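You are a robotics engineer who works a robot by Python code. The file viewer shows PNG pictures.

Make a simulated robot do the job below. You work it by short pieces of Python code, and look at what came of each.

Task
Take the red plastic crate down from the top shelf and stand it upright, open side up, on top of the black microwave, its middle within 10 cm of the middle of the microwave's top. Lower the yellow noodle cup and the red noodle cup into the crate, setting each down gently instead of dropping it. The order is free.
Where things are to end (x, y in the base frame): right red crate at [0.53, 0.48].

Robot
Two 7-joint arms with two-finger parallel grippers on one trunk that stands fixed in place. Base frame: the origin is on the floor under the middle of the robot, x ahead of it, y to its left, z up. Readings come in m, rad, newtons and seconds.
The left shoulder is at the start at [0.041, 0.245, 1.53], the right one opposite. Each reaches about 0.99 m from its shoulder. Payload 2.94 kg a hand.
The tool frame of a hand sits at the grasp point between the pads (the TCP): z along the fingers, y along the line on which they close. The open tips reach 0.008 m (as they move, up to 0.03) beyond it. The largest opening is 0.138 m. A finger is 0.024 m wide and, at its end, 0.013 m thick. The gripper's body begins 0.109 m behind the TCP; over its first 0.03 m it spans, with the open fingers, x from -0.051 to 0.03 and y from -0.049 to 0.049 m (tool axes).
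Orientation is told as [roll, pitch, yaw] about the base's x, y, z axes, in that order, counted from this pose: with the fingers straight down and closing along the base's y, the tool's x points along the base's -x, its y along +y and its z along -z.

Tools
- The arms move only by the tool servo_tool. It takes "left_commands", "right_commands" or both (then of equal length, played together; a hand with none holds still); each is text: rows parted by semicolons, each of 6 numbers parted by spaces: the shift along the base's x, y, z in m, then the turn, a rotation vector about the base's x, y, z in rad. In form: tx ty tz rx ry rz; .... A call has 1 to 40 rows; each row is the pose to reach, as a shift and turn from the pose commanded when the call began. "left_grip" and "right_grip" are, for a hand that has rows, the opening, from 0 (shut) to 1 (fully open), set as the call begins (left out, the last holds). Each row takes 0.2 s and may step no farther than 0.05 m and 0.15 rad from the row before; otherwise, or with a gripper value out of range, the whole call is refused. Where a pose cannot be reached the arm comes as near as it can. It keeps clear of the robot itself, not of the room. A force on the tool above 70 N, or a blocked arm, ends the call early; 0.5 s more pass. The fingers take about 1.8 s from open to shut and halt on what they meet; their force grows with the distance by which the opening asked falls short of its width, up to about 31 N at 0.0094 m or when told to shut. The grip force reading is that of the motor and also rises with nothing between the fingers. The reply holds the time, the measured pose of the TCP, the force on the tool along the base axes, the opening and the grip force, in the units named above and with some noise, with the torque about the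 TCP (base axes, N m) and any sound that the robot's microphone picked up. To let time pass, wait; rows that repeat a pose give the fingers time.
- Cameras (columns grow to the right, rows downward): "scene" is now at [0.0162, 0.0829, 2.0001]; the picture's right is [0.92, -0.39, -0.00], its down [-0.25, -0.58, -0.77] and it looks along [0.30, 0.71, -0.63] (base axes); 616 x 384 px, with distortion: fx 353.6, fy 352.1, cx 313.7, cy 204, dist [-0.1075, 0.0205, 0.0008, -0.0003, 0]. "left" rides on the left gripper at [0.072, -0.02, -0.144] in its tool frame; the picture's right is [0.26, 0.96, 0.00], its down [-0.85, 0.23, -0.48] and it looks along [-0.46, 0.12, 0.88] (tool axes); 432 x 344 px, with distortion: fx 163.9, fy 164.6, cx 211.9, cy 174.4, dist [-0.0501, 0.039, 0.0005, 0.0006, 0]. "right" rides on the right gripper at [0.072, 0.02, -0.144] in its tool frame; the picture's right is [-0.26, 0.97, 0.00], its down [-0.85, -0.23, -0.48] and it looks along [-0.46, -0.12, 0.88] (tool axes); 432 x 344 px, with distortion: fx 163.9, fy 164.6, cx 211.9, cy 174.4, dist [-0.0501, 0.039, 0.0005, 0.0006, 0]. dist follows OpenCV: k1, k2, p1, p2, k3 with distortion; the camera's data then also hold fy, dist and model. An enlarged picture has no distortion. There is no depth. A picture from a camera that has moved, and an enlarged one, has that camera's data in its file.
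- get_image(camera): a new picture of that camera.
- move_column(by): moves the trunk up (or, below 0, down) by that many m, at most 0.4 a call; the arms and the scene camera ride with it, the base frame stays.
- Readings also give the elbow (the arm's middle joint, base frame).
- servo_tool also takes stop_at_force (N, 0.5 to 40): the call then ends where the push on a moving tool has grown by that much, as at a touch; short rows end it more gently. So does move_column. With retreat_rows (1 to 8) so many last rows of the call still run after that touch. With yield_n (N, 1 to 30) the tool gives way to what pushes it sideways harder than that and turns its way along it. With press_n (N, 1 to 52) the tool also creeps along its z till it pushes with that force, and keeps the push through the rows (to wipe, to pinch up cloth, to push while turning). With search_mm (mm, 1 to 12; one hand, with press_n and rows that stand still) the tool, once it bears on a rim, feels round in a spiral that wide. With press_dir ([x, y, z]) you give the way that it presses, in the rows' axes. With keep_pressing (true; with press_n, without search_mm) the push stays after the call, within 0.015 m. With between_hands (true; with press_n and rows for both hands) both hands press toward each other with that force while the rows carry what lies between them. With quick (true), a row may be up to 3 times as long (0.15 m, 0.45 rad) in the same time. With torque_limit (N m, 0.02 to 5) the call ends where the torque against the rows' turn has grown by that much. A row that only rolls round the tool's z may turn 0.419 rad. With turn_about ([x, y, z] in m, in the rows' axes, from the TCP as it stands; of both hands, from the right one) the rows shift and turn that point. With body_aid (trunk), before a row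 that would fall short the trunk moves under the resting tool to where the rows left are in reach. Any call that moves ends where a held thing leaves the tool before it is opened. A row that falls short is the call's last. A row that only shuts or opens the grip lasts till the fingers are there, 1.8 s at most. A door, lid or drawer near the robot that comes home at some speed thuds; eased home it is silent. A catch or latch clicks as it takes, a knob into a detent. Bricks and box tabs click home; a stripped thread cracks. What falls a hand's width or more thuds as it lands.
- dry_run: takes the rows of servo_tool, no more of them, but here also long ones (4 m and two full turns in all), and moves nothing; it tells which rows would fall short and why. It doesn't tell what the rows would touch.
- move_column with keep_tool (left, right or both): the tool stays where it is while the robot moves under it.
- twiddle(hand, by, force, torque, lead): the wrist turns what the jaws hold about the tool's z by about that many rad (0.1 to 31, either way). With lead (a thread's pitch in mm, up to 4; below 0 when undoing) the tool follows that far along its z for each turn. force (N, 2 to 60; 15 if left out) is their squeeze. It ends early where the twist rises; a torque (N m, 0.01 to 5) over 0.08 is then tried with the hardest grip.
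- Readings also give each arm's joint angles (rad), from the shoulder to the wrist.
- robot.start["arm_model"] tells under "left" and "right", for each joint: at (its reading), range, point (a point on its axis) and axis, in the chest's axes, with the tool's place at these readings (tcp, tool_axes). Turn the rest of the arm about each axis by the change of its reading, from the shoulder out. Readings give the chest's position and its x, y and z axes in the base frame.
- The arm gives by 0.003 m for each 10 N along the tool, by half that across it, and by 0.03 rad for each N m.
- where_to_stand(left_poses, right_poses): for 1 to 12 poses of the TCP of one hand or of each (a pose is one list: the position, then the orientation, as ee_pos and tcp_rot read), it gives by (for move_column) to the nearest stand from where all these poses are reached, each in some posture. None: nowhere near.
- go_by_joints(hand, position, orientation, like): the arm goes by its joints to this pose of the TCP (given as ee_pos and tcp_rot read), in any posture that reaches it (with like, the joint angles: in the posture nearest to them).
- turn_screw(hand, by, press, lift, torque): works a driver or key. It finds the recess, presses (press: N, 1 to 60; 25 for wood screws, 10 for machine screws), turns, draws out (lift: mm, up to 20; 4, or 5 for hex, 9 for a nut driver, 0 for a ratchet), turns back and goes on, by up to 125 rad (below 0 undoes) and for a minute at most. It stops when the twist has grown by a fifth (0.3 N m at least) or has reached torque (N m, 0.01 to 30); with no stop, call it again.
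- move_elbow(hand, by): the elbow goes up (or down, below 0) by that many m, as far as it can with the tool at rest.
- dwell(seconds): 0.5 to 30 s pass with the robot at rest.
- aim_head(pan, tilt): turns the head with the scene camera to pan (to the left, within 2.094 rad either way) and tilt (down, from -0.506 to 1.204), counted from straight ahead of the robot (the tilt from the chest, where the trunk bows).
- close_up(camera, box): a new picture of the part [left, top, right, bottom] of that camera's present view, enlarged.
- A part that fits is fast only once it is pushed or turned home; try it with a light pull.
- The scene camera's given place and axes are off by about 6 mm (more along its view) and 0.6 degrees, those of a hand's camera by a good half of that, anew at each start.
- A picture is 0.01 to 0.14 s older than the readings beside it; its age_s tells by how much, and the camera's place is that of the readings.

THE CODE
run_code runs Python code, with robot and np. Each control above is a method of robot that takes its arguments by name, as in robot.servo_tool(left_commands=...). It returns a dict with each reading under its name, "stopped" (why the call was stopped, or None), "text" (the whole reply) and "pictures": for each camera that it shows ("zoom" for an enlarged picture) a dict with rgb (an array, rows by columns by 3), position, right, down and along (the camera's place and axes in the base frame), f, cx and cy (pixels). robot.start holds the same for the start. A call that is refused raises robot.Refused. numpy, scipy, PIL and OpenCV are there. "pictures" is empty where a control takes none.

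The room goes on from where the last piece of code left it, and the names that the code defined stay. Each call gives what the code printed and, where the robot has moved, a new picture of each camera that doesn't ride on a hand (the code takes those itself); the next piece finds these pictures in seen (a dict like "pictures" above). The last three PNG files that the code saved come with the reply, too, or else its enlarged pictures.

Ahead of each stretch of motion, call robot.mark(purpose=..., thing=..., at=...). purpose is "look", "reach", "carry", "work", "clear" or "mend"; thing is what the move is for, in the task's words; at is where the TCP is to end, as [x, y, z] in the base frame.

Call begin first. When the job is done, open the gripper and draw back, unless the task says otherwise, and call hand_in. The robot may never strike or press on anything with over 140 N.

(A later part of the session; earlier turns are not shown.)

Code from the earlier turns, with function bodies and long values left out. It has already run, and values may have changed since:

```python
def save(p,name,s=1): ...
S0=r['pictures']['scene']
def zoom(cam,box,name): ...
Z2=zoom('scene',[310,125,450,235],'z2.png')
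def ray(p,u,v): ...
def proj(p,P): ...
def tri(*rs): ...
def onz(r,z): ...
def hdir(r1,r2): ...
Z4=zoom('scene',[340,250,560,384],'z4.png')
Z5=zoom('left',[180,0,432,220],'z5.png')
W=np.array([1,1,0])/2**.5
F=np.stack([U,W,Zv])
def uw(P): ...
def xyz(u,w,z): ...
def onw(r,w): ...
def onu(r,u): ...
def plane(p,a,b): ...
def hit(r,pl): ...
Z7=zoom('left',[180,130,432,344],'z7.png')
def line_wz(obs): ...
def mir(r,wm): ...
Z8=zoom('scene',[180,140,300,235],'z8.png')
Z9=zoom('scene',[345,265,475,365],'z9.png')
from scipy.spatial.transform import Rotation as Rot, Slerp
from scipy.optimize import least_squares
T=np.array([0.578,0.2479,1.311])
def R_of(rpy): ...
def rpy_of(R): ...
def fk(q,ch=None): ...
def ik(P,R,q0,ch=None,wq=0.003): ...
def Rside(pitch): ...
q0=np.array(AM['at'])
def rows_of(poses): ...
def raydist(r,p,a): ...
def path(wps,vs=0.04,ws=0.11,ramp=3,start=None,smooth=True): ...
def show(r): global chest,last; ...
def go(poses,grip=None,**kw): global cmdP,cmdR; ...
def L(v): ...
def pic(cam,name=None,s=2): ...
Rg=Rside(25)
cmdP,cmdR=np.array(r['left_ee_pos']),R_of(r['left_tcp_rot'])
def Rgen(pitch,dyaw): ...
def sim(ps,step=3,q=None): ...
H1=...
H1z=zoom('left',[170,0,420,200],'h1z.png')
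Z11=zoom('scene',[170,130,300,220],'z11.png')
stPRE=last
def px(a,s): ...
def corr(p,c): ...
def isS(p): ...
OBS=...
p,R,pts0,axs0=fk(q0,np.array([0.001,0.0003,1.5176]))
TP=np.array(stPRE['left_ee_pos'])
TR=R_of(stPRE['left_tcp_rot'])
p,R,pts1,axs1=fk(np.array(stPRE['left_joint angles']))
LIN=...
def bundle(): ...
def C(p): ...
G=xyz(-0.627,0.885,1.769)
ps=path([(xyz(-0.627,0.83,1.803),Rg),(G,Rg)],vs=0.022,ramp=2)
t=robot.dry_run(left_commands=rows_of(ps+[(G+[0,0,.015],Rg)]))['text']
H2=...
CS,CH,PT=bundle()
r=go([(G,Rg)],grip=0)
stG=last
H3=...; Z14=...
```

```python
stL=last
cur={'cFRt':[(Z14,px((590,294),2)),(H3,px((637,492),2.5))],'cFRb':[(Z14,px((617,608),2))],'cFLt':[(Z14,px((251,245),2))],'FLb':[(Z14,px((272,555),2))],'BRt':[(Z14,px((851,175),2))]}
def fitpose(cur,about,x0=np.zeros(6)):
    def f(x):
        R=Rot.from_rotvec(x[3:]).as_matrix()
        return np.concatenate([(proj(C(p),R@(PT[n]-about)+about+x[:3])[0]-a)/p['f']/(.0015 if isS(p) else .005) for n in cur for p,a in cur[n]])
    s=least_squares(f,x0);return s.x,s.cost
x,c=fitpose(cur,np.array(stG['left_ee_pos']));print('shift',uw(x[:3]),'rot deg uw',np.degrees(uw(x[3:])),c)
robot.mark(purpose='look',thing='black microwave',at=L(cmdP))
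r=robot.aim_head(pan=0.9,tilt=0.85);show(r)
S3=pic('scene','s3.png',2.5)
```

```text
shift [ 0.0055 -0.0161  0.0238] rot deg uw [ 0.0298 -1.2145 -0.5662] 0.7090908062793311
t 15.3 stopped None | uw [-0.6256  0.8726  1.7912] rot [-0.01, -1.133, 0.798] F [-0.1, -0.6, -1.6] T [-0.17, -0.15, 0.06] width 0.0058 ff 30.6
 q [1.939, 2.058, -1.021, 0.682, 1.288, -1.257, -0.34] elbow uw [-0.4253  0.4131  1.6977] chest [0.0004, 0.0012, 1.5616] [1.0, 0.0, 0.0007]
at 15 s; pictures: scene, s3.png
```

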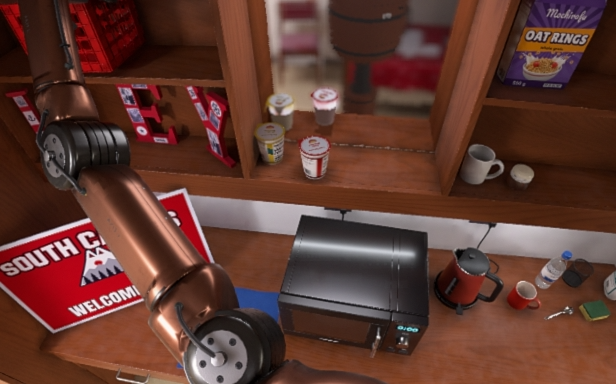

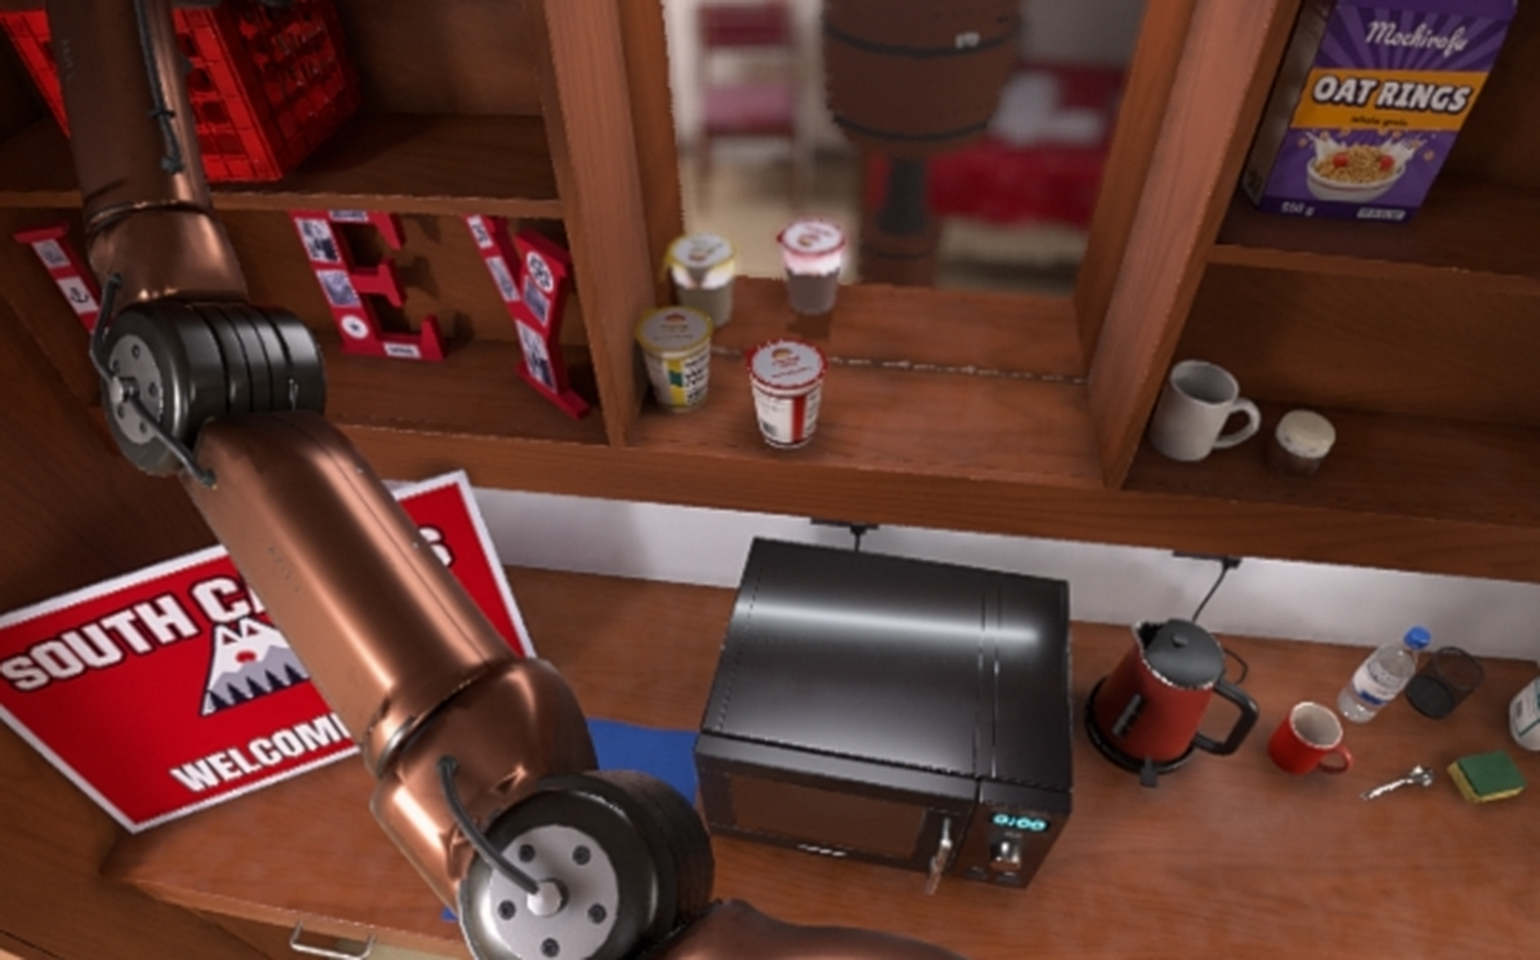

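```python
Z15=zoom('scene',[260,195,500,360],'z15.png');save(Z15,'z15.png',2.5)
Z16=zoom('scene',[230,80,370,190],'z16.png');save(Z16,'z16.png',2.5)
```

```text
z15.png (385, 616, 3) {'position': array([0.0307, 0.0657, 2.0317]), 'right': array([ 0.7845, -0.6201,  0.0002]), 'down': array([-0.4649, -0.5885, -0.6614]), 'along': array([ 0.4103,  0.5188, -0.75  ]), 'f': 781.2, 'cx': 151.8, 'cy': 20.7, 'age_s': 0.087}
z16.png (385, 616, 3) {'position': array([0.0307, 0.0657, 2.0317]), 'right': array([ 0.7845, -0.6201,  0.0002]), 'down': array([-0.4649, -0.5885, -0.6614]), 'along': array([ 0.4103,  0.5188, -0.75  ]), 'f': 1204.3, 'cx': 355.8, 'cy': 432.8, 'age_s': 0.087}
at 15 s; pictures: z15.png, z16.png
```

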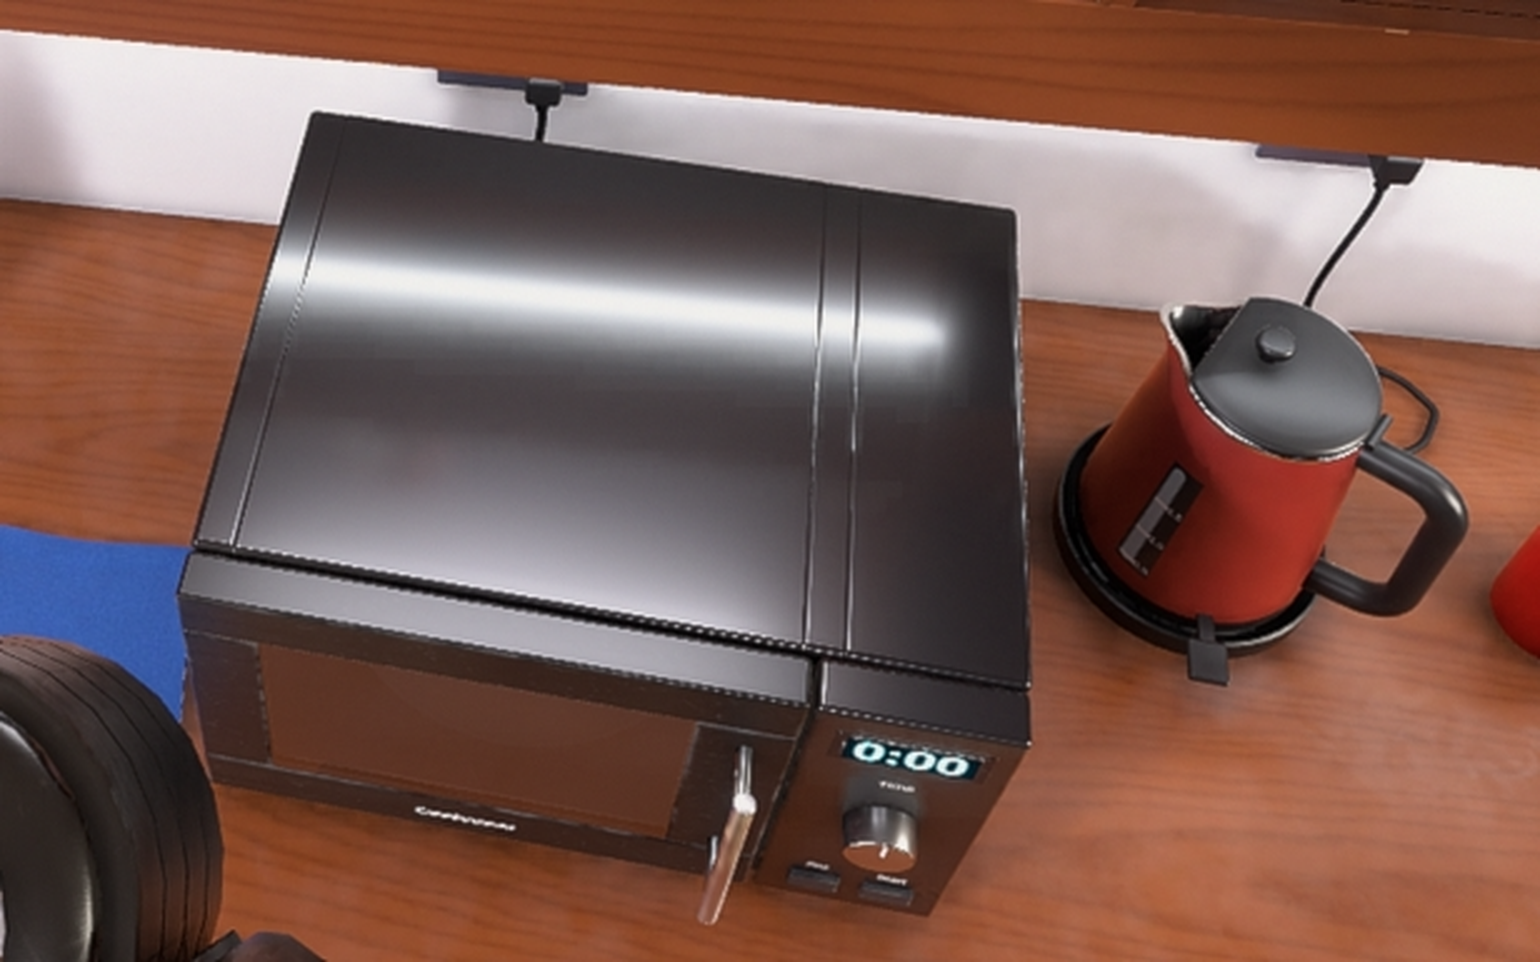

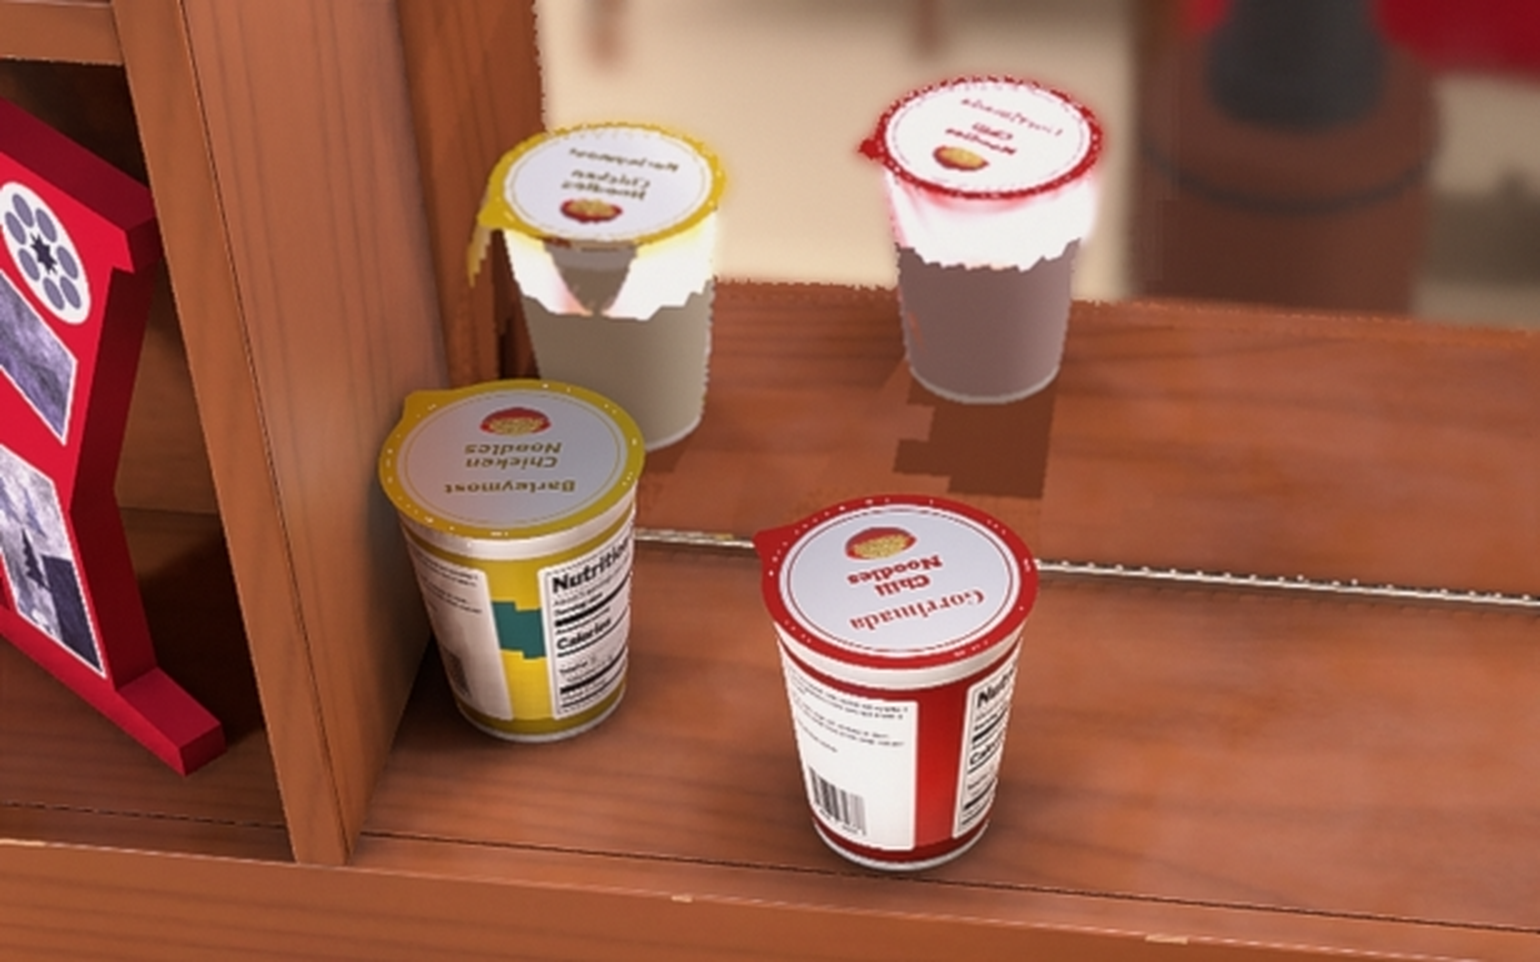

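```python
OBS['mFR']=[(Z15,px((1032,746),2.5)),(Z5,px((83,291),2))]
OBS['mSR']=[(Z15,px((1031,691),2.5)),(Z5,px((102,332),2))]
OBS['mBR']=[(Z15,px((1016,210),2.5)),(Z5,px((252,632),2))]
OBS['mBL']=[(Z15,px((312,111),2.5)),(Z5,px((759,442),2))]
OBS['mgap']=[(Z15,px((817,657),2.5)),(Z5,px((237,251),2))]
OBS['chip']=[(Z16,px((1166,940),2.5)),(Z7,px((627,347),2))]
OBS['kettle'].append((Z15,px((1276,343),2.5)));OBS['plug'].append((Z15,px((543,92),2.5)))
for n in('mFR','mSR','mBR','mBL','mgap','chip'):
    t=tri(*[ray(C(p),*a) for p,a in OBS[n]]);print(n,uw(t[0]),t[1])
```

```text
mFR [0.2478 0.5068 1.0351] [0.0017, 0.0017]
mSR [0.2506 0.5373 1.0342] [0.0016, 0.0016]
mBR [0.2634 0.8307 1.0673] [0.0016, 0.0016]
mBL [-0.1826  0.884   1.0378] [0.0016, 0.0016]
mgap [0.1389 0.5396 1.0413] [0.0005, 0.0005]
chip [-0.0009  0.9956  1.1326] [0.0418, 0.0418]
at 15 s; pictures: none, as the robot has not moved
```

```python
OBS['chip']=[(Z16,px((682,898),2.5)),(Z7,px((627,347),2))]
t=tri(*[ray(C(p),*a) for p,a in OBS['chip']]);print(uw(t[0]),t[1])
if t[1][0]>0.006: del OBS['chip']
GP=np.array(stG['left_ee_pos']);GR=R_of(stG['left_tcp_rot'])
gr=np.array([[a,b,c] for a in np.linspace(-.227,.002,6) for b in np.linspace(-.085,.108,5) for c in np.linspace(-.153,.018,5)])@F@GR
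def segd(X,a,b):
    t=np.clip((X-a)@(b-a)/((b-a)@(b-a)),0,1);return np.linalg.norm(X-a-np.outer(t,b-a),axis=1).min()
Rp=Rot.from_rotvec(W*np.radians(0.8)).as_matrix()@Rgen(25,-2)
PL=xyz(0.147,0.664,1.19)
psA=path([(xyz(-0.622,0.675,1.795),Rg),(xyz(-0.52,0.645,1.785),Rg),(xyz(-0.25,0.65,1.72),Rg),(xyz(0.06,0.645,1.53),Rg),(xyz(0.145,0.65,1.32),Rp),(PL+[0,0,.022],Rp)],vs=0.038)
print(len(psA),robot.dry_run(left_commands=rows_of(psA[:40]))['text'])
q=np.array(last['left_joint angles'])
for i,(P,R) in enumerate(psA):
    q,e,er=ik(P,R,q);pts=fk(q)[2];X=P+gr@R.T
    print(uw(P).round(3),q.round(2),'el',uw(pts[3]).round(2),round(e,4),'maxw %.3f up %.3f fore %.3f'%((X@W).max(),segd(X,pts[1],pts[3]),segd(X,pts[3],pts[5])))
qPL=q
```

```text
[-0.1562  1.1655  1.0041] [0.1298, 0.1298]
38 left hand would fall short: row 18, 19, 20, 21, 22, 23, 24, 25, 26, 27, 28, 29, 30, 31, 32, 33, 34, 35, 36, 37, 38 (row 18: joint 4, 6 at its end (1 is at the shoulder); short by 0.02 m and 0.0 rad; another posture of the arm reaches the last pose; with body_aid the robot looks for a place from which the rows are in reach)
[-0.627  0.864  1.791] [ 1.95  2.1  -1.07  0.76  1.32 -1.26 -0.31] el [-0.44  0.41  1.69] 0.0 maxw 0.972 up 0.416 fore 0.173
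[-0.627  0.845  1.792] [ 1.96  2.18 -1.11  0.89  1.34 -1.27 -0.25] el [-0.45  0.39  1.68] 0.0 maxw 0.953 up 0.409 fore 0.173
[-0.627  0.818  1.793] [ 1.98  2.27 -1.12  1.03  1.35 -1.31 -0.19] el [-0.47  0.37  1.66] 0.0 maxw 0.926 up 0.398 fore 0.173
[-0.626  0.781  1.794] [ 1.99  2.36 -1.11  1.18  1.36 -1.35 -0.13] el [-0.49  0.34  1.65] 0.0 maxw 0.889 up 0.382 fore 0.173
[-0.626  0.744  1.795] [ 2.    2.44 -1.08  1.3   1.38 -1.41 -0.1 ] el [-0.5   0.32  1.63] 0.0 maxw 0.852 up 0.366 fore 0.173
[-0.624  0.707  1.795] [ 2.    2.51 -1.05  1.4   1.39 -1.46 -0.07] el [-0.51  0.29  1.62] 0.0 maxw 0.815 up 0.350 fore 0.173
[-0.62   0.671  1.795] [ 2.09  2.55 -1.    1.5   1.35 -1.57 -0.05] el [-0.51  0.29  1.6 ] 0.0 maxw 0.779 up 0.320 fore 0.173
[-0.587  0.655  1.792] [ 2.24  2.55 -1.03  1.65  1.27 -1.69  0.03] el [-0.5   0.3   1.57] 0.0 maxw 0.763 up 0.286 fore 0.170
[-0.551  0.648  1.789] [ 2.35  2.55 -1.08  1.79  1.23 -1.77  0.12] el [-0.5   0.32  1.56] 0.0 maxw 0.756 up 0.262 fore 0.167
[-0.514  0.645  1.784] [ 2.44  2.55 -1.14  1.91  1.21 -1.82  0.21] el [-0.49  0.33  1.54] 0.0 maxw 0.753 up 0.246 fore 0.165
[-0.478  0.645  1.779] [ 2.5   2.55 -1.21  2.02  1.19 -1.85  0.3 ] el [-0.48  0.34  1.54] 0.0 maxw 0.753 up 0.237 fore 0.163
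[-0.441  0.646  1.772] [ 2.55  2.55 -1.28  2.12  1.18 -1.87  0.39] el [-0.48  0.35  1.53] 0.0 maxw 0.754 up 0.230 fore 0.162
[-0.405  0.647  1.764] [ 2.57  2.55 -1.34  2.21  1.17 -1.87  0.48] el [-0.48  0.35  1.53] 0.0 maxw 0.755 up 0.226 fore 0.162
[-0.369  0.648  1.756] [ 2.57  2.54 -1.4   2.3   1.16 -1.87  0.59] el [-0.48  0.36  1.53] 0.0 maxw 0.756 up 0.222 fore 0.163
[-0.333  0.649  1.746] [ 2.56  2.53 -1.46  2.37  1.15 -1.85  0.69] el [-0.48  0.36  1.53] 0.0 maxw 0.757 up 0.215 fore 0.162
[-0.298  0.65   1.736] [ 2.55  2.51 -1.52  2.44  1.13 -1.84  0.8 ] el [-0.47  0.36  1.54] 0.0 maxw 0.758 up 0.208 fore 0.162
[-0.263  0.65   1.724] [ 2.85  2.48 -1.8   2.49  1.01 -1.99  0.84] el [-0.44  0.41  1.52] 0.0009 maxw 0.758 up 0.163 fore 0.150
[-0.228  0.65   1.712] [ 2.89  2.43 -1.92  2.49  0.99 -1.99  0.92] el [-0.43  0.42  1.54] 0.0128 maxw 0.758 up 0.145 fore 0.138
[-0.194  0.65   1.699] [ 2.95  2.38 -2.07  2.49  0.96 -1.99  1.02] el [-0.42  0.44  1.55] 0.0227 maxw 0.758 up 0.128 fore 0.126
[-0.16   0.649  1.684] [ 2.95  2.3  -2.18  2.49  0.96 -1.96  1.15] el [-0.42  0.44  1.58] 0.0306 maxw 0.757 up 0.125 fore 0.117
[-0.126  0.649  1.668] [ 2.95  2.21 -2.31  2.49  0.95 -1.91  1.29] el [-0.42  0.45  1.61] 0.037 maxw 0.757 up 0.129 fore 0.110
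[-0.094  0.648  1.651] [ 2.95  2.09 -2.45  2.49  0.95 -1.85  1.45] el [-0.41  0.46  1.65] 0.0412 maxw 0.756 up 0.138 fore 0.107
[-0.062  0.647  1.633] [ 2.93  1.96 -2.55  2.49  0.96 -1.77  1.62] el [-0.39  0.46  1.7 ] 0.0426 maxw 0.755 up 0.153 fore 0.124
[-0.031  0.646  1.613] [ 2.79  1.78 -2.55  2.49  0.97 -1.68  1.81] el [-0.36  0.46  1.75] 0.0433 maxw 0.754 up 0.184 fore 0.158
[-0.001  0.646  1.591] [ 2.67  1.63 -2.55  2.49  0.95 -1.62  1.99] el [-0.32  0.47  1.79] 0.0414 maxw 0.754 up 0.214 fore 0.163
[0.027 0.645 1.567] [ 2.57  1.49 -2.55  2.49  0.92 -1.58  2.15] el [-0.28  0.47  1.81] 0.0371 maxw 0.753 up 0.240 fore 0.161
[0.052 0.645 1.54 ] [ 2.47  1.37 -2.55  2.49  0.87 -1.56  2.3 ] el [-0.23  0.48  1.82] 0.0308 maxw 0.753 up 0.260 fore 0.160
[0.074 0.645 1.51 ] [ 2.37  1.27 -2.55  2.49  0.82 -1.56  2.43] el [-0.19  0.49  1.82] 0.023 maxw 0.753 up 0.278 fore 0.161
[0.093 0.645 1.478] [ 2.28  1.2  -2.55  2.49  0.76 -1.57  2.54] el [-0.16  0.5   1.81] 0.0131 maxw 0.755 up 0.294 fore 0.165
[0.11  0.646 1.445] [ 2.19  1.13 -2.55  2.49  0.69 -1.59  2.64] el [-0.13  0.51  1.8 ] 0.0011 maxw 0.757 up 0.310 fore 0.173
[0.125 0.647 1.411] [ 2.1   1.06 -2.53  2.45  0.66 -1.59  2.7 ] el [-0.1   0.52  1.78] 0.0 maxw 0.760 up 0.326 fore 0.173
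[0.136 0.648 1.376] [ 2.01  0.98 -2.52  2.39  0.63 -1.59  2.76] el [-0.07  0.53  1.76] 0.0 maxw 0.763 up 0.341 fore 0.173
[0.143 0.649 1.34 ] [ 1.93  0.92 -2.52  2.34  0.61 -1.59  2.81] el [-0.05  0.53  1.73] 0.0 maxw 0.765 up 0.355 fore 0.173
[0.146 0.651 1.303] [ 1.84  0.87 -2.53  2.28  0.57 -1.6   2.86] el [-0.03  0.54  1.7 ] 0.0 maxw 0.767 up 0.370 fore 0.173
[0.146 0.655 1.267] [ 1.76  0.82 -2.53  2.21  0.54 -1.59  2.9 ] el [-0.01  0.54  1.67] 0.0 maxw 0.771 up 0.382 fore 0.173
[0.147 0.66  1.239] [ 1.7   0.79 -2.54  2.15  0.52 -1.58  2.92] el [-0.01  0.55  1.65] 0.0 maxw 0.775 up 0.390 fore 0.173
[0.147 0.663 1.221] [ 1.66  0.77 -2.54  2.11  0.51 -1.57  2.94] el [-0.    0.55  1.64] 0.0 maxw 0.778 up 0.396 fore 0.173
[0.147 0.664 1.212] [ 1.65  0.76 -2.54  2.09  0.51 -1.56  2.94] el [0.   0.55 1.63] 0.0 maxw 0.780 up 0.397 fore 0.173
at 15 s; pictures: scene
```

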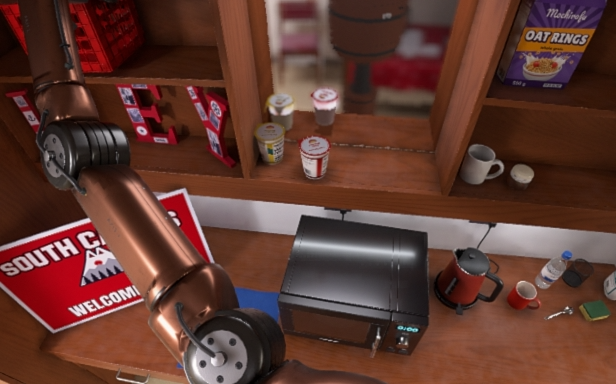

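```python
import time
def evalpath(ps,verbose=False,q=None):
    q=np.array(last['left_joint angles']) if q is None else q
    out=[];Q=[q]
    for i,(P,R) in enumerate(ps):
        q,e,er=ik(P,R,q);pts=fk(q)[2];X=P+gr@R.T;Q.append(q)
        o=(e,(X@W).max(),segd(X,pts[1],pts[3]),segd(X,pts[3],pts[5]));out.append(o)
        if verbose and (i%2==0 or i==len(ps)-1):print(uw(P).round(3),q.round(2),'el',uw(pts[3]).round(2),np.round(o,3))
    out=np.array(out);Q=np.array(Q)
    print('n',len(ps),'err %.4f maxw %.3f up %.3f fore %.3f'%(out[:,0].max(),out[8:-4,1].max(),out[:,2].min(),out[:,3].min()),'maxdq',np.abs(np.diff(Q,axis=0)).max().round(2),'qend',q.round(2))
    return q
cands={
'high':[(xyz(-0.622,0.675,1.795),Rg),(xyz(-0.52,0.645,1.795),Rg),(xyz(-0.18,0.655,1.77),Rg),(xyz(0.08,0.655,1.66),Rg),(xyz(0.16,0.655,1.45),Rp),(PL+[0,0,.022],Rp)],
'tilt15':[(xyz(-0.622,0.675,1.795),Rg),(xyz(-0.52,0.65,1.79),Rgen(28,0)),(xyz(-0.18,0.66,1.71),Rgen(40,0)),(xyz(0.06,0.66,1.58),Rgen(40,0)),(xyz(0.145,0.655,1.38),Rgen(32,0)),(PL+[0,0,.022],Rp)],
'tilt25':[(xyz(-0.622,0.675,1.795),Rg),(xyz(-0.52,0.65,1.78),Rgen(30,0)),(xyz(-0.2,0.66,1.64),Rgen(48,0)),(xyz(0.04,0.66,1.49),Rgen(48,0)),(xyz(0.14,0.655,1.32),Rgen(33,0)),(PL+[0,0,.022],Rp)],
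}
for k,wp in cands.items():
    ps=path(wp,vs=0.042);print(k);evalpath(ps,True);print(robot.dry_run(left_commands=rows_of(ps[:40]))['text'])
```

```text
high
[-0.627  0.863  1.791] [ 1.95  2.11 -1.07  0.77  1.32 -1.26 -0.3 ] el [-0.44  0.41  1.69] [0.    0.971 0.415 0.173]
[-0.627  0.811  1.792] [ 1.98  2.29 -1.13  1.06  1.36 -1.31 -0.17] el [-0.47  0.36  1.66] [0.    0.919 0.396 0.173]
[-0.625  0.729  1.794] [ 2.    2.47 -1.07  1.34  1.38 -1.43 -0.08] el [-0.5   0.31  1.63] [0.    0.837 0.36  0.173]
[-0.599  0.659  1.795] [ 2.18  2.55 -1.01  1.6   1.3  -1.65  0.  ] el [-0.5   0.3   1.58] [0.    0.767 0.298 0.171]
[-0.518  0.645  1.795] [ 2.34  2.55 -1.09  1.88  1.26 -1.77  0.21] el [-0.5   0.32  1.56] [0.    0.753 0.258 0.167]
[-0.436  0.647  1.793] [ 2.35  2.53 -1.17  2.09  1.27 -1.78  0.44] el [-0.49  0.32  1.56] [0.    0.755 0.252 0.166]
[-0.353  0.65   1.788] [ 2.33  2.48 -1.24  2.25  1.26 -1.78  0.67] el [-0.49  0.34  1.58] [0.    0.758 0.235 0.167]
[-0.271  0.653  1.781] [ 2.29  2.38 -1.31  2.37  1.23 -1.79  0.91] el [-0.48  0.36  1.6 ] [0.    0.761 0.21  0.163]
[-0.189  0.655  1.771] [ 2.24  2.23 -1.37  2.45  1.2  -1.81  1.15] el [-0.46  0.39  1.65] [0.    0.763 0.183 0.158]
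[-0.108  0.655  1.755] [ 2.19  2.05 -1.43  2.48  1.16 -1.84  1.39] el [-0.42  0.43  1.69] [0.    0.763 0.164 0.142]
[-0.03   0.655  1.729] [ 2.12  1.85 -1.49  2.49  1.11 -1.87  1.61] el [-0.37  0.47  1.73] [0.    0.763 0.152 0.117]
[0.043 0.655 1.691] [ 2.04  1.65 -1.55  2.46  1.05 -1.89  1.8 ] el [-0.3   0.5   1.75] [0.    0.763 0.142 0.108]
[0.1   0.655 1.633] [ 1.94  1.48 -1.62  2.44  0.95 -1.89  1.97] el [-0.24  0.53  1.75] [0.    0.764 0.153 0.12 ]
[0.137 0.655 1.559] [ 1.81  1.36 -1.71  2.42  0.82 -1.88  2.12] el [-0.2   0.55  1.72] [0.    0.767 0.176 0.144]
[0.158 0.655 1.479] [ 1.68  1.25 -1.8   2.39  0.67 -1.86  2.24] el [-0.16  0.56  1.69] [0.    0.77  0.205 0.161]
[0.16  0.656 1.397] [ 1.55  1.17 -1.89  2.33  0.52 -1.85  2.35] el [-0.14  0.57  1.65] [0.    0.772 0.235 0.169]
[0.157 0.659 1.314] [ 1.42  1.08 -1.97  2.23  0.39 -1.82  2.45] el [-0.12  0.58  1.6 ] [0.    0.774 0.266 0.172]
[0.151 0.662 1.243] [ 1.31  1.   -2.03  2.12  0.3  -1.77  2.53] el [-0.11  0.58  1.55] [0.    0.778 0.292 0.173]
[0.147 0.664 1.212] [ 1.27  0.97 -2.06  2.06  0.27 -1.75  2.56] el [-0.1   0.57  1.54] [0.    0.78  0.303 0.173]
n 37 err 0.0000 maxw 0.774 up 0.142 fore 0.108 maxdq 0.17 qend [ 1.27  0.97 -2.06  2.06  0.27 -1.75  2.56]
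every row is in reach
tilt15
[-0.627  0.863  1.791] [ 1.95  2.11 -1.07  0.77  1.32 -1.26 -0.3 ] el [-0.44  0.41  1.69] [0.    0.971 0.415 0.173]
[-0.627  0.811  1.793] [ 1.98  2.28 -1.12  1.06  1.35 -1.31 -0.18] el [-0.47  0.36  1.66] [0.    0.919 0.395 0.173]
[-0.625  0.729  1.795] [ 2.    2.47 -1.07  1.34  1.38 -1.43 -0.08] el [-0.5   0.31  1.63] [0.    0.837 0.36  0.173]
[-0.598  0.661  1.794] [ 2.16  2.55 -1.01  1.59  1.32 -1.64  0.01] el [-0.51  0.3   1.59] [0.    0.77  0.299 0.171]
[-0.516  0.65   1.79 ] [ 2.24  2.55 -1.07  1.85  1.31 -1.76  0.23] el [-0.5   0.31  1.57] [0.    0.759 0.261 0.167]
[-0.434  0.652  1.779] [ 2.23  2.52 -1.13  2.03  1.34 -1.8   0.46] el [-0.5   0.31  1.58] [0.    0.761 0.243 0.165]
[-0.354  0.655  1.762] [ 2.21  2.45 -1.19  2.17  1.38 -1.84  0.69] el [-0.49  0.33  1.6 ] [0.    0.764 0.214 0.162]
[-0.274  0.658  1.74 ] [ 2.17  2.35 -1.25  2.28  1.42 -1.85  0.92] el [-0.48  0.36  1.62] [0.    0.767 0.186 0.158]
[-0.195  0.66   1.715] [ 2.13  2.24 -1.31  2.37  1.42 -1.83  1.15] el [-0.46  0.38  1.65] [0.    0.769 0.171 0.154]
[-0.118  0.66   1.687] [ 2.07  2.09 -1.38  2.44  1.38 -1.81  1.39] el [-0.43  0.42  1.68] [0.    0.769 0.171 0.147]
[-0.042  0.66   1.654] [ 2.    1.91 -1.44  2.46  1.31 -1.78  1.6 ] el [-0.38  0.46  1.71] [0.    0.769 0.17  0.133]
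[0.028 0.66  1.61 ] [ 1.92  1.72 -1.5   2.45  1.23 -1.76  1.8 ] el [-0.33  0.5   1.73] [0.    0.769 0.171 0.135]
[0.083 0.66  1.549] [ 1.81  1.56 -1.58  2.44  1.09 -1.74  1.98] el [-0.27  0.53  1.72] [0.    0.769 0.187 0.152]
[0.122 0.657 1.477] [ 1.68  1.4  -1.68  2.42  0.88 -1.75  2.16] el [-0.21  0.55  1.7 ] [0.    0.767 0.21  0.169]
[0.144 0.655 1.397] [ 1.54  1.25 -1.8   2.36  0.66 -1.78  2.31] el [-0.17  0.57  1.65] [0.    0.765 0.237 0.171]
[0.146 0.657 1.315] [ 1.4   1.13 -1.91  2.27  0.45 -1.79  2.43] el [-0.14  0.58  1.6 ] [0.    0.768 0.266 0.173]
[0.147 0.661 1.243] [ 1.29  1.02 -2.    2.13  0.31 -1.77  2.51] el [-0.12  0.58  1.55] [0.    0.776 0.289 0.173]
[0.147 0.664 1.212] [ 1.24  0.98 -2.03  2.06  0.25 -1.76  2.54] el [-0.11  0.57  1.53] [0.    0.78  0.299 0.173]
n 35 err 0.0000 maxw 0.769 up 0.168 fore 0.132 maxdq 0.16 qend [ 1.24  0.98 -2.03  2.06  0.25 -1.76  2.54]
every row is in reach
tilt25
[-0.627  0.863  1.791] [ 1.95  2.11 -1.07  0.77  1.32 -1.26 -0.3 ] el [-0.44  0.41  1.69] [0.    0.971 0.415 0.173]
[-0.627  0.81   1.793] [ 1.98  2.29 -1.12  1.06  1.35 -1.31 -0.17] el [-0.47  0.36  1.66] [0.    0.919 0.395 0.173]
[-0.625  0.727  1.795] [ 2.    2.47 -1.07  1.34  1.38 -1.43 -0.08] el [-0.5   0.3   1.62] [0.    0.835 0.359 0.173]
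[-0.596  0.661  1.792] [ 2.16  2.55 -1.02  1.6   1.31 -1.65  0.02] el [-0.51  0.3   1.59] [0.    0.769 0.296 0.171]
[-0.514  0.65   1.779] [ 2.25  2.55 -1.09  1.85  1.31 -1.79  0.24] el [-0.5   0.31  1.57] [0.    0.759 0.252 0.166]
[-0.434  0.652  1.755] [ 2.24  2.53 -1.17  2.03  1.36 -1.84  0.47] el [-0.5   0.31  1.58] [0.    0.761 0.233 0.163]
[-0.358  0.655  1.722] [ 2.21  2.48 -1.26  2.17  1.42 -1.86  0.69] el [-0.5   0.32  1.59] [0.    0.764 0.206 0.16 ]
[-0.283  0.658  1.684] [ 2.18  2.42 -1.35  2.29  1.46 -1.85  0.92] el [-0.49  0.34  1.61] [0.    0.766 0.187 0.158]
[-0.21   0.66   1.645] [ 2.14  2.33 -1.45  2.4   1.46 -1.79  1.14] el [-0.48  0.36  1.63] [0.    0.767 0.186 0.159]
[-0.136  0.66   1.607] [ 2.07  2.2  -1.55  2.49  1.39 -1.71  1.38] el [-0.45  0.4   1.66] [0.    0.767 0.2   0.162]
[-0.062  0.66   1.567] [ 2.88  2.06 -2.51  2.49  1.21 -1.76  1.58] el [-0.4   0.46  1.66] [0.    0.767 0.18  0.142]
[0.007 0.66  1.521] [ 2.65  1.74 -2.55  2.48  1.17 -1.48  1.88] el [-0.35  0.47  1.75] [0.    0.767 0.249 0.173]
[0.065 0.659 1.462] [ 2.41  1.47 -2.52  2.45  1.05 -1.31  2.16] el [-0.26  0.49  1.8 ] [0.    0.767 0.3   0.173]
[0.114 0.657 1.394] [ 2.15  1.22 -2.49  2.4   0.83 -1.34  2.49] el [-0.16  0.52  1.79] [0.    0.766 0.335 0.173]
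[0.141 0.655 1.316] [ 1.91  0.98 -2.48  2.3   0.66 -1.47  2.76] el [-0.07  0.54  1.73] [0.    0.765 0.366 0.173]
[0.146 0.66  1.243] [ 1.71  0.82 -2.51  2.16  0.54 -1.55  2.89] el [-0.02  0.55  1.66] [0.    0.774 0.39  0.173]
[0.147 0.664 1.212] [ 1.64  0.76 -2.53  2.09  0.5  -1.57  2.93] el [-0.    0.55  1.63] [0.    0.78  0.396 0.173]
n 33 err 0.0009 maxw 0.767 up 0.169 fore 0.140 maxdq 0.64 qend [ 1.64  0.76 -2.53  2.09  0.5  -1.57  2.93]
every row is in reach
at 15 s; pictures: scene
```

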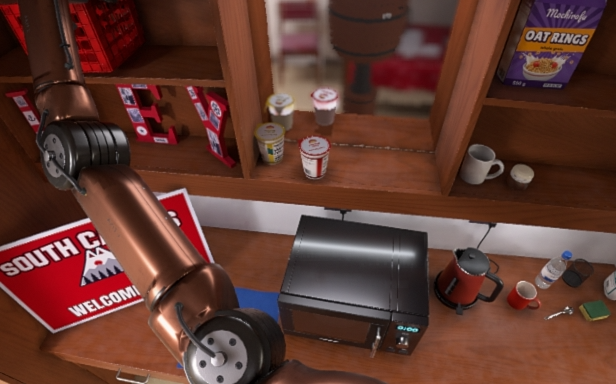

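```python
ps=path(cands['tilt15'],vs=0.04)
q=np.array(last['left_joint angles']);m=[]
for P,R in ps:
    q,e,er=ik(P,R,q);_,_,pts,ax=fk(q);X=P+gr@R.T
    end=pts[4]+ax[4]*((pts[5]-pts[4])@ax[4]);m.append(min(segd(X,pts[4],end),segd(X,pts[3],pts[4])))
print(len(ps),min(m))
t=robot.dry_run(left_commands=rows_of(ps))['text'];print(t)
if min(m)>0.09 and t.startswith('every'):
    robot.mark(purpose='carry',thing='red plastic crate',at=L(PL))
    go(ps)
    Z17=zoom('scene',[260,170,480,340],'z17.png');save(Z17,'z17.png',2)
    H4=pic('left','h4.png',2.5)
```

```text
37 0.12603306482844936
every row is in reach
t 22.8 stopped stopped in row 36 (left hand): the held thing left the tool; the commanded pose is now the measured one | uw [0.1462 0.6597 1.2429] rot [0.024, -1.111, 0.744] F [0.6, -0.6, 0.0] T [0.03, -0.03, 0.02] width 0.0 ff 25.5
 q [1.239, 1.026, -1.939, 2.124, 0.283, -1.791, 2.475] elbow uw [-0.1196  0.5767  1.5404] chest [0.0003, -0.0001, 1.5616] [1.0, 0.0, 0.0006]
  > left joints allow a turn about the tool's z of: [5.934, -2.094]
  > heard: thud
  > stopped in row 36 (left hand): the held thing left the tool; the commanded pose is now the measured one
z17.png (385, 616, 3) {'position': array([0.0308, 0.0649, 2.0318]), 'right': array([ 0.7845, -0.6201, -0.0001]), 'down': array([-0.4651, -0.5883, -0.6616]), 'along': array([ 0.4102,  0.519 , -0.7499]), 'f': 768.4, 'cx': 179.1, 'cy': 76.3, 'age_s': 0.103}
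at 23 s; pictures: scene, z17.png, h4.png
```

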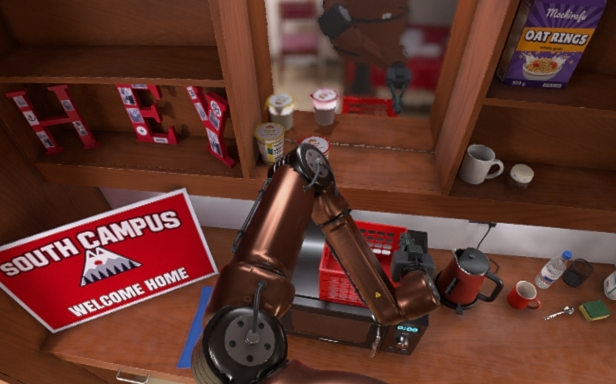

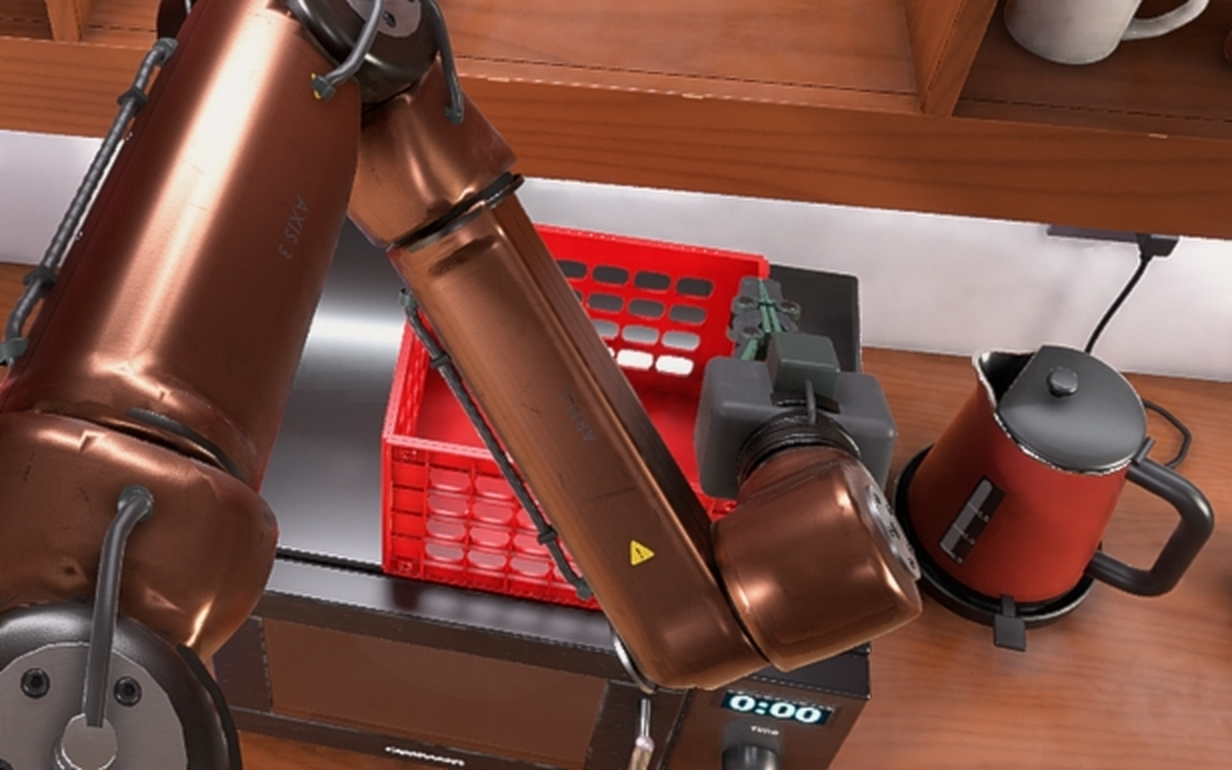

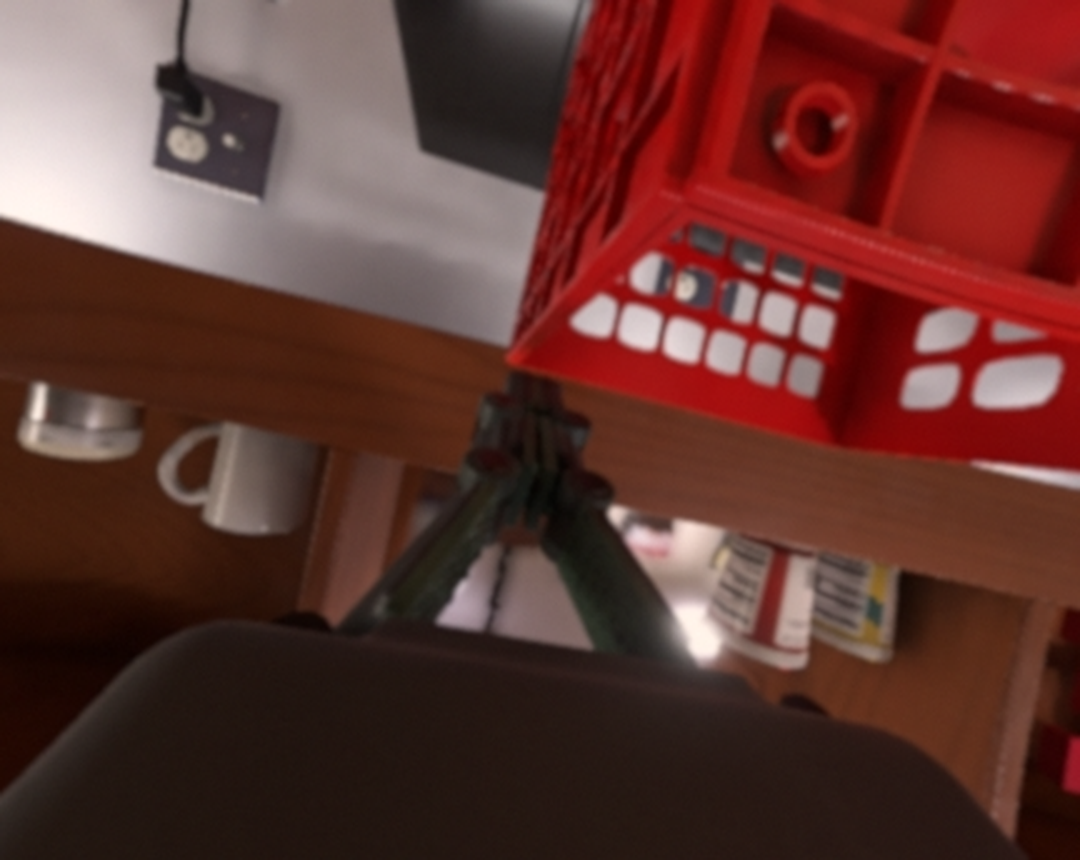

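```python
cur={'cFRt':[(H4,px((815,127),2.5))],'BRt':[(H4,px((506,361),2.5)),(Z17,px((768,257),2))],'FRt':[(H4,px((662,193),2.5))],'BLt':[(H4,px((838,445),2.5))],'FLt':[(Z17,px((383,436),2))],'FLb':[(Z17,px((383,575),2))]}
cc=xyz(-0.7385,0.895,1.616)
x,c=fitpose(cur,cc,np.r_[xyz(0.03,0.65,1.037)-cc,0,0,0]);print('bottom centre',uw(cc+x[:3]),cc+x[:3],'rot deg uw',np.degrees(uw(x[3:])),c)
Rx=Rot.from_rotvec(x[3:]).as_matrix()
for n in cur:
    print(n,uw(Rx@(PT[n]-cc)+cc+x[:3]),[proj(C(p),Rx@(PT[n]-cc)+cc+x[:3])[0]-a for p,a in cur[n]])
print('cam',uw(H4['position']))
Z18=zoom('scene',[230,80,370,190],'z18.png');save(Z18,'z18.png',2.5)
H4z=zoom('left',[230,170,400,290],'h4z.png');save(H4z,'h4z.png',2.5)
S4=pic('scene','s4.png',2.5)
```

```text
bottom centre [0.0411 0.645  1.0404] [0.4851 0.427  1.0404] rot deg uw [-0.7781  0.4978 -3.8587] 24.74904719815052
cFRt [0.1335 0.5486 1.1995] [array([ 0.6806, -0.6245])]
BRt [0.1608 0.7355 1.2062] [array([ 1.3125, -1.8148]), array([-1.5138, -2.0704])]
FRt [0.1496 0.5509 1.2112] [array([-0.1805,  1.0024])]
BLt [-0.0682  0.7521  1.2082] [array([-0.2076,  0.3603])]
FLt [-0.0736  0.5579  1.2145] [array([5.4169, 0.8623])]
FLb [-0.076   0.5556  1.0449] [array([ 2.4525, -3.0124])]
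cam [0.163  0.4993 1.2423]
z18.png (385, 616, 3) {'position': array([0.0308, 0.0649, 2.0318]), 'right': array([ 0.7845, -0.6201, -0.0001]), 'down': array([-0.4651, -0.5883, -0.6616]), 'along': array([ 0.4102,  0.519 , -0.7499]), 'f': 1204.3, 'cx': 355.8, 'cy': 432.8, 'age_s': 0.103}
h4z.png (343, 432, 3) {'position': array([0.4683, 0.2378, 1.2423]), 'right': array([-0.7542,  0.6173, -0.2242]), 'down': array([-0.1887,  0.1232,  0.9743]), 'along': array([0.629 , 0.777 , 0.0236]), 'f': 418.1, 'cx': -46.2, 'cy': 28.3, 'age_s': 0.088}
at 23 s; pictures: z18.png, h4z.png, s4.png
```

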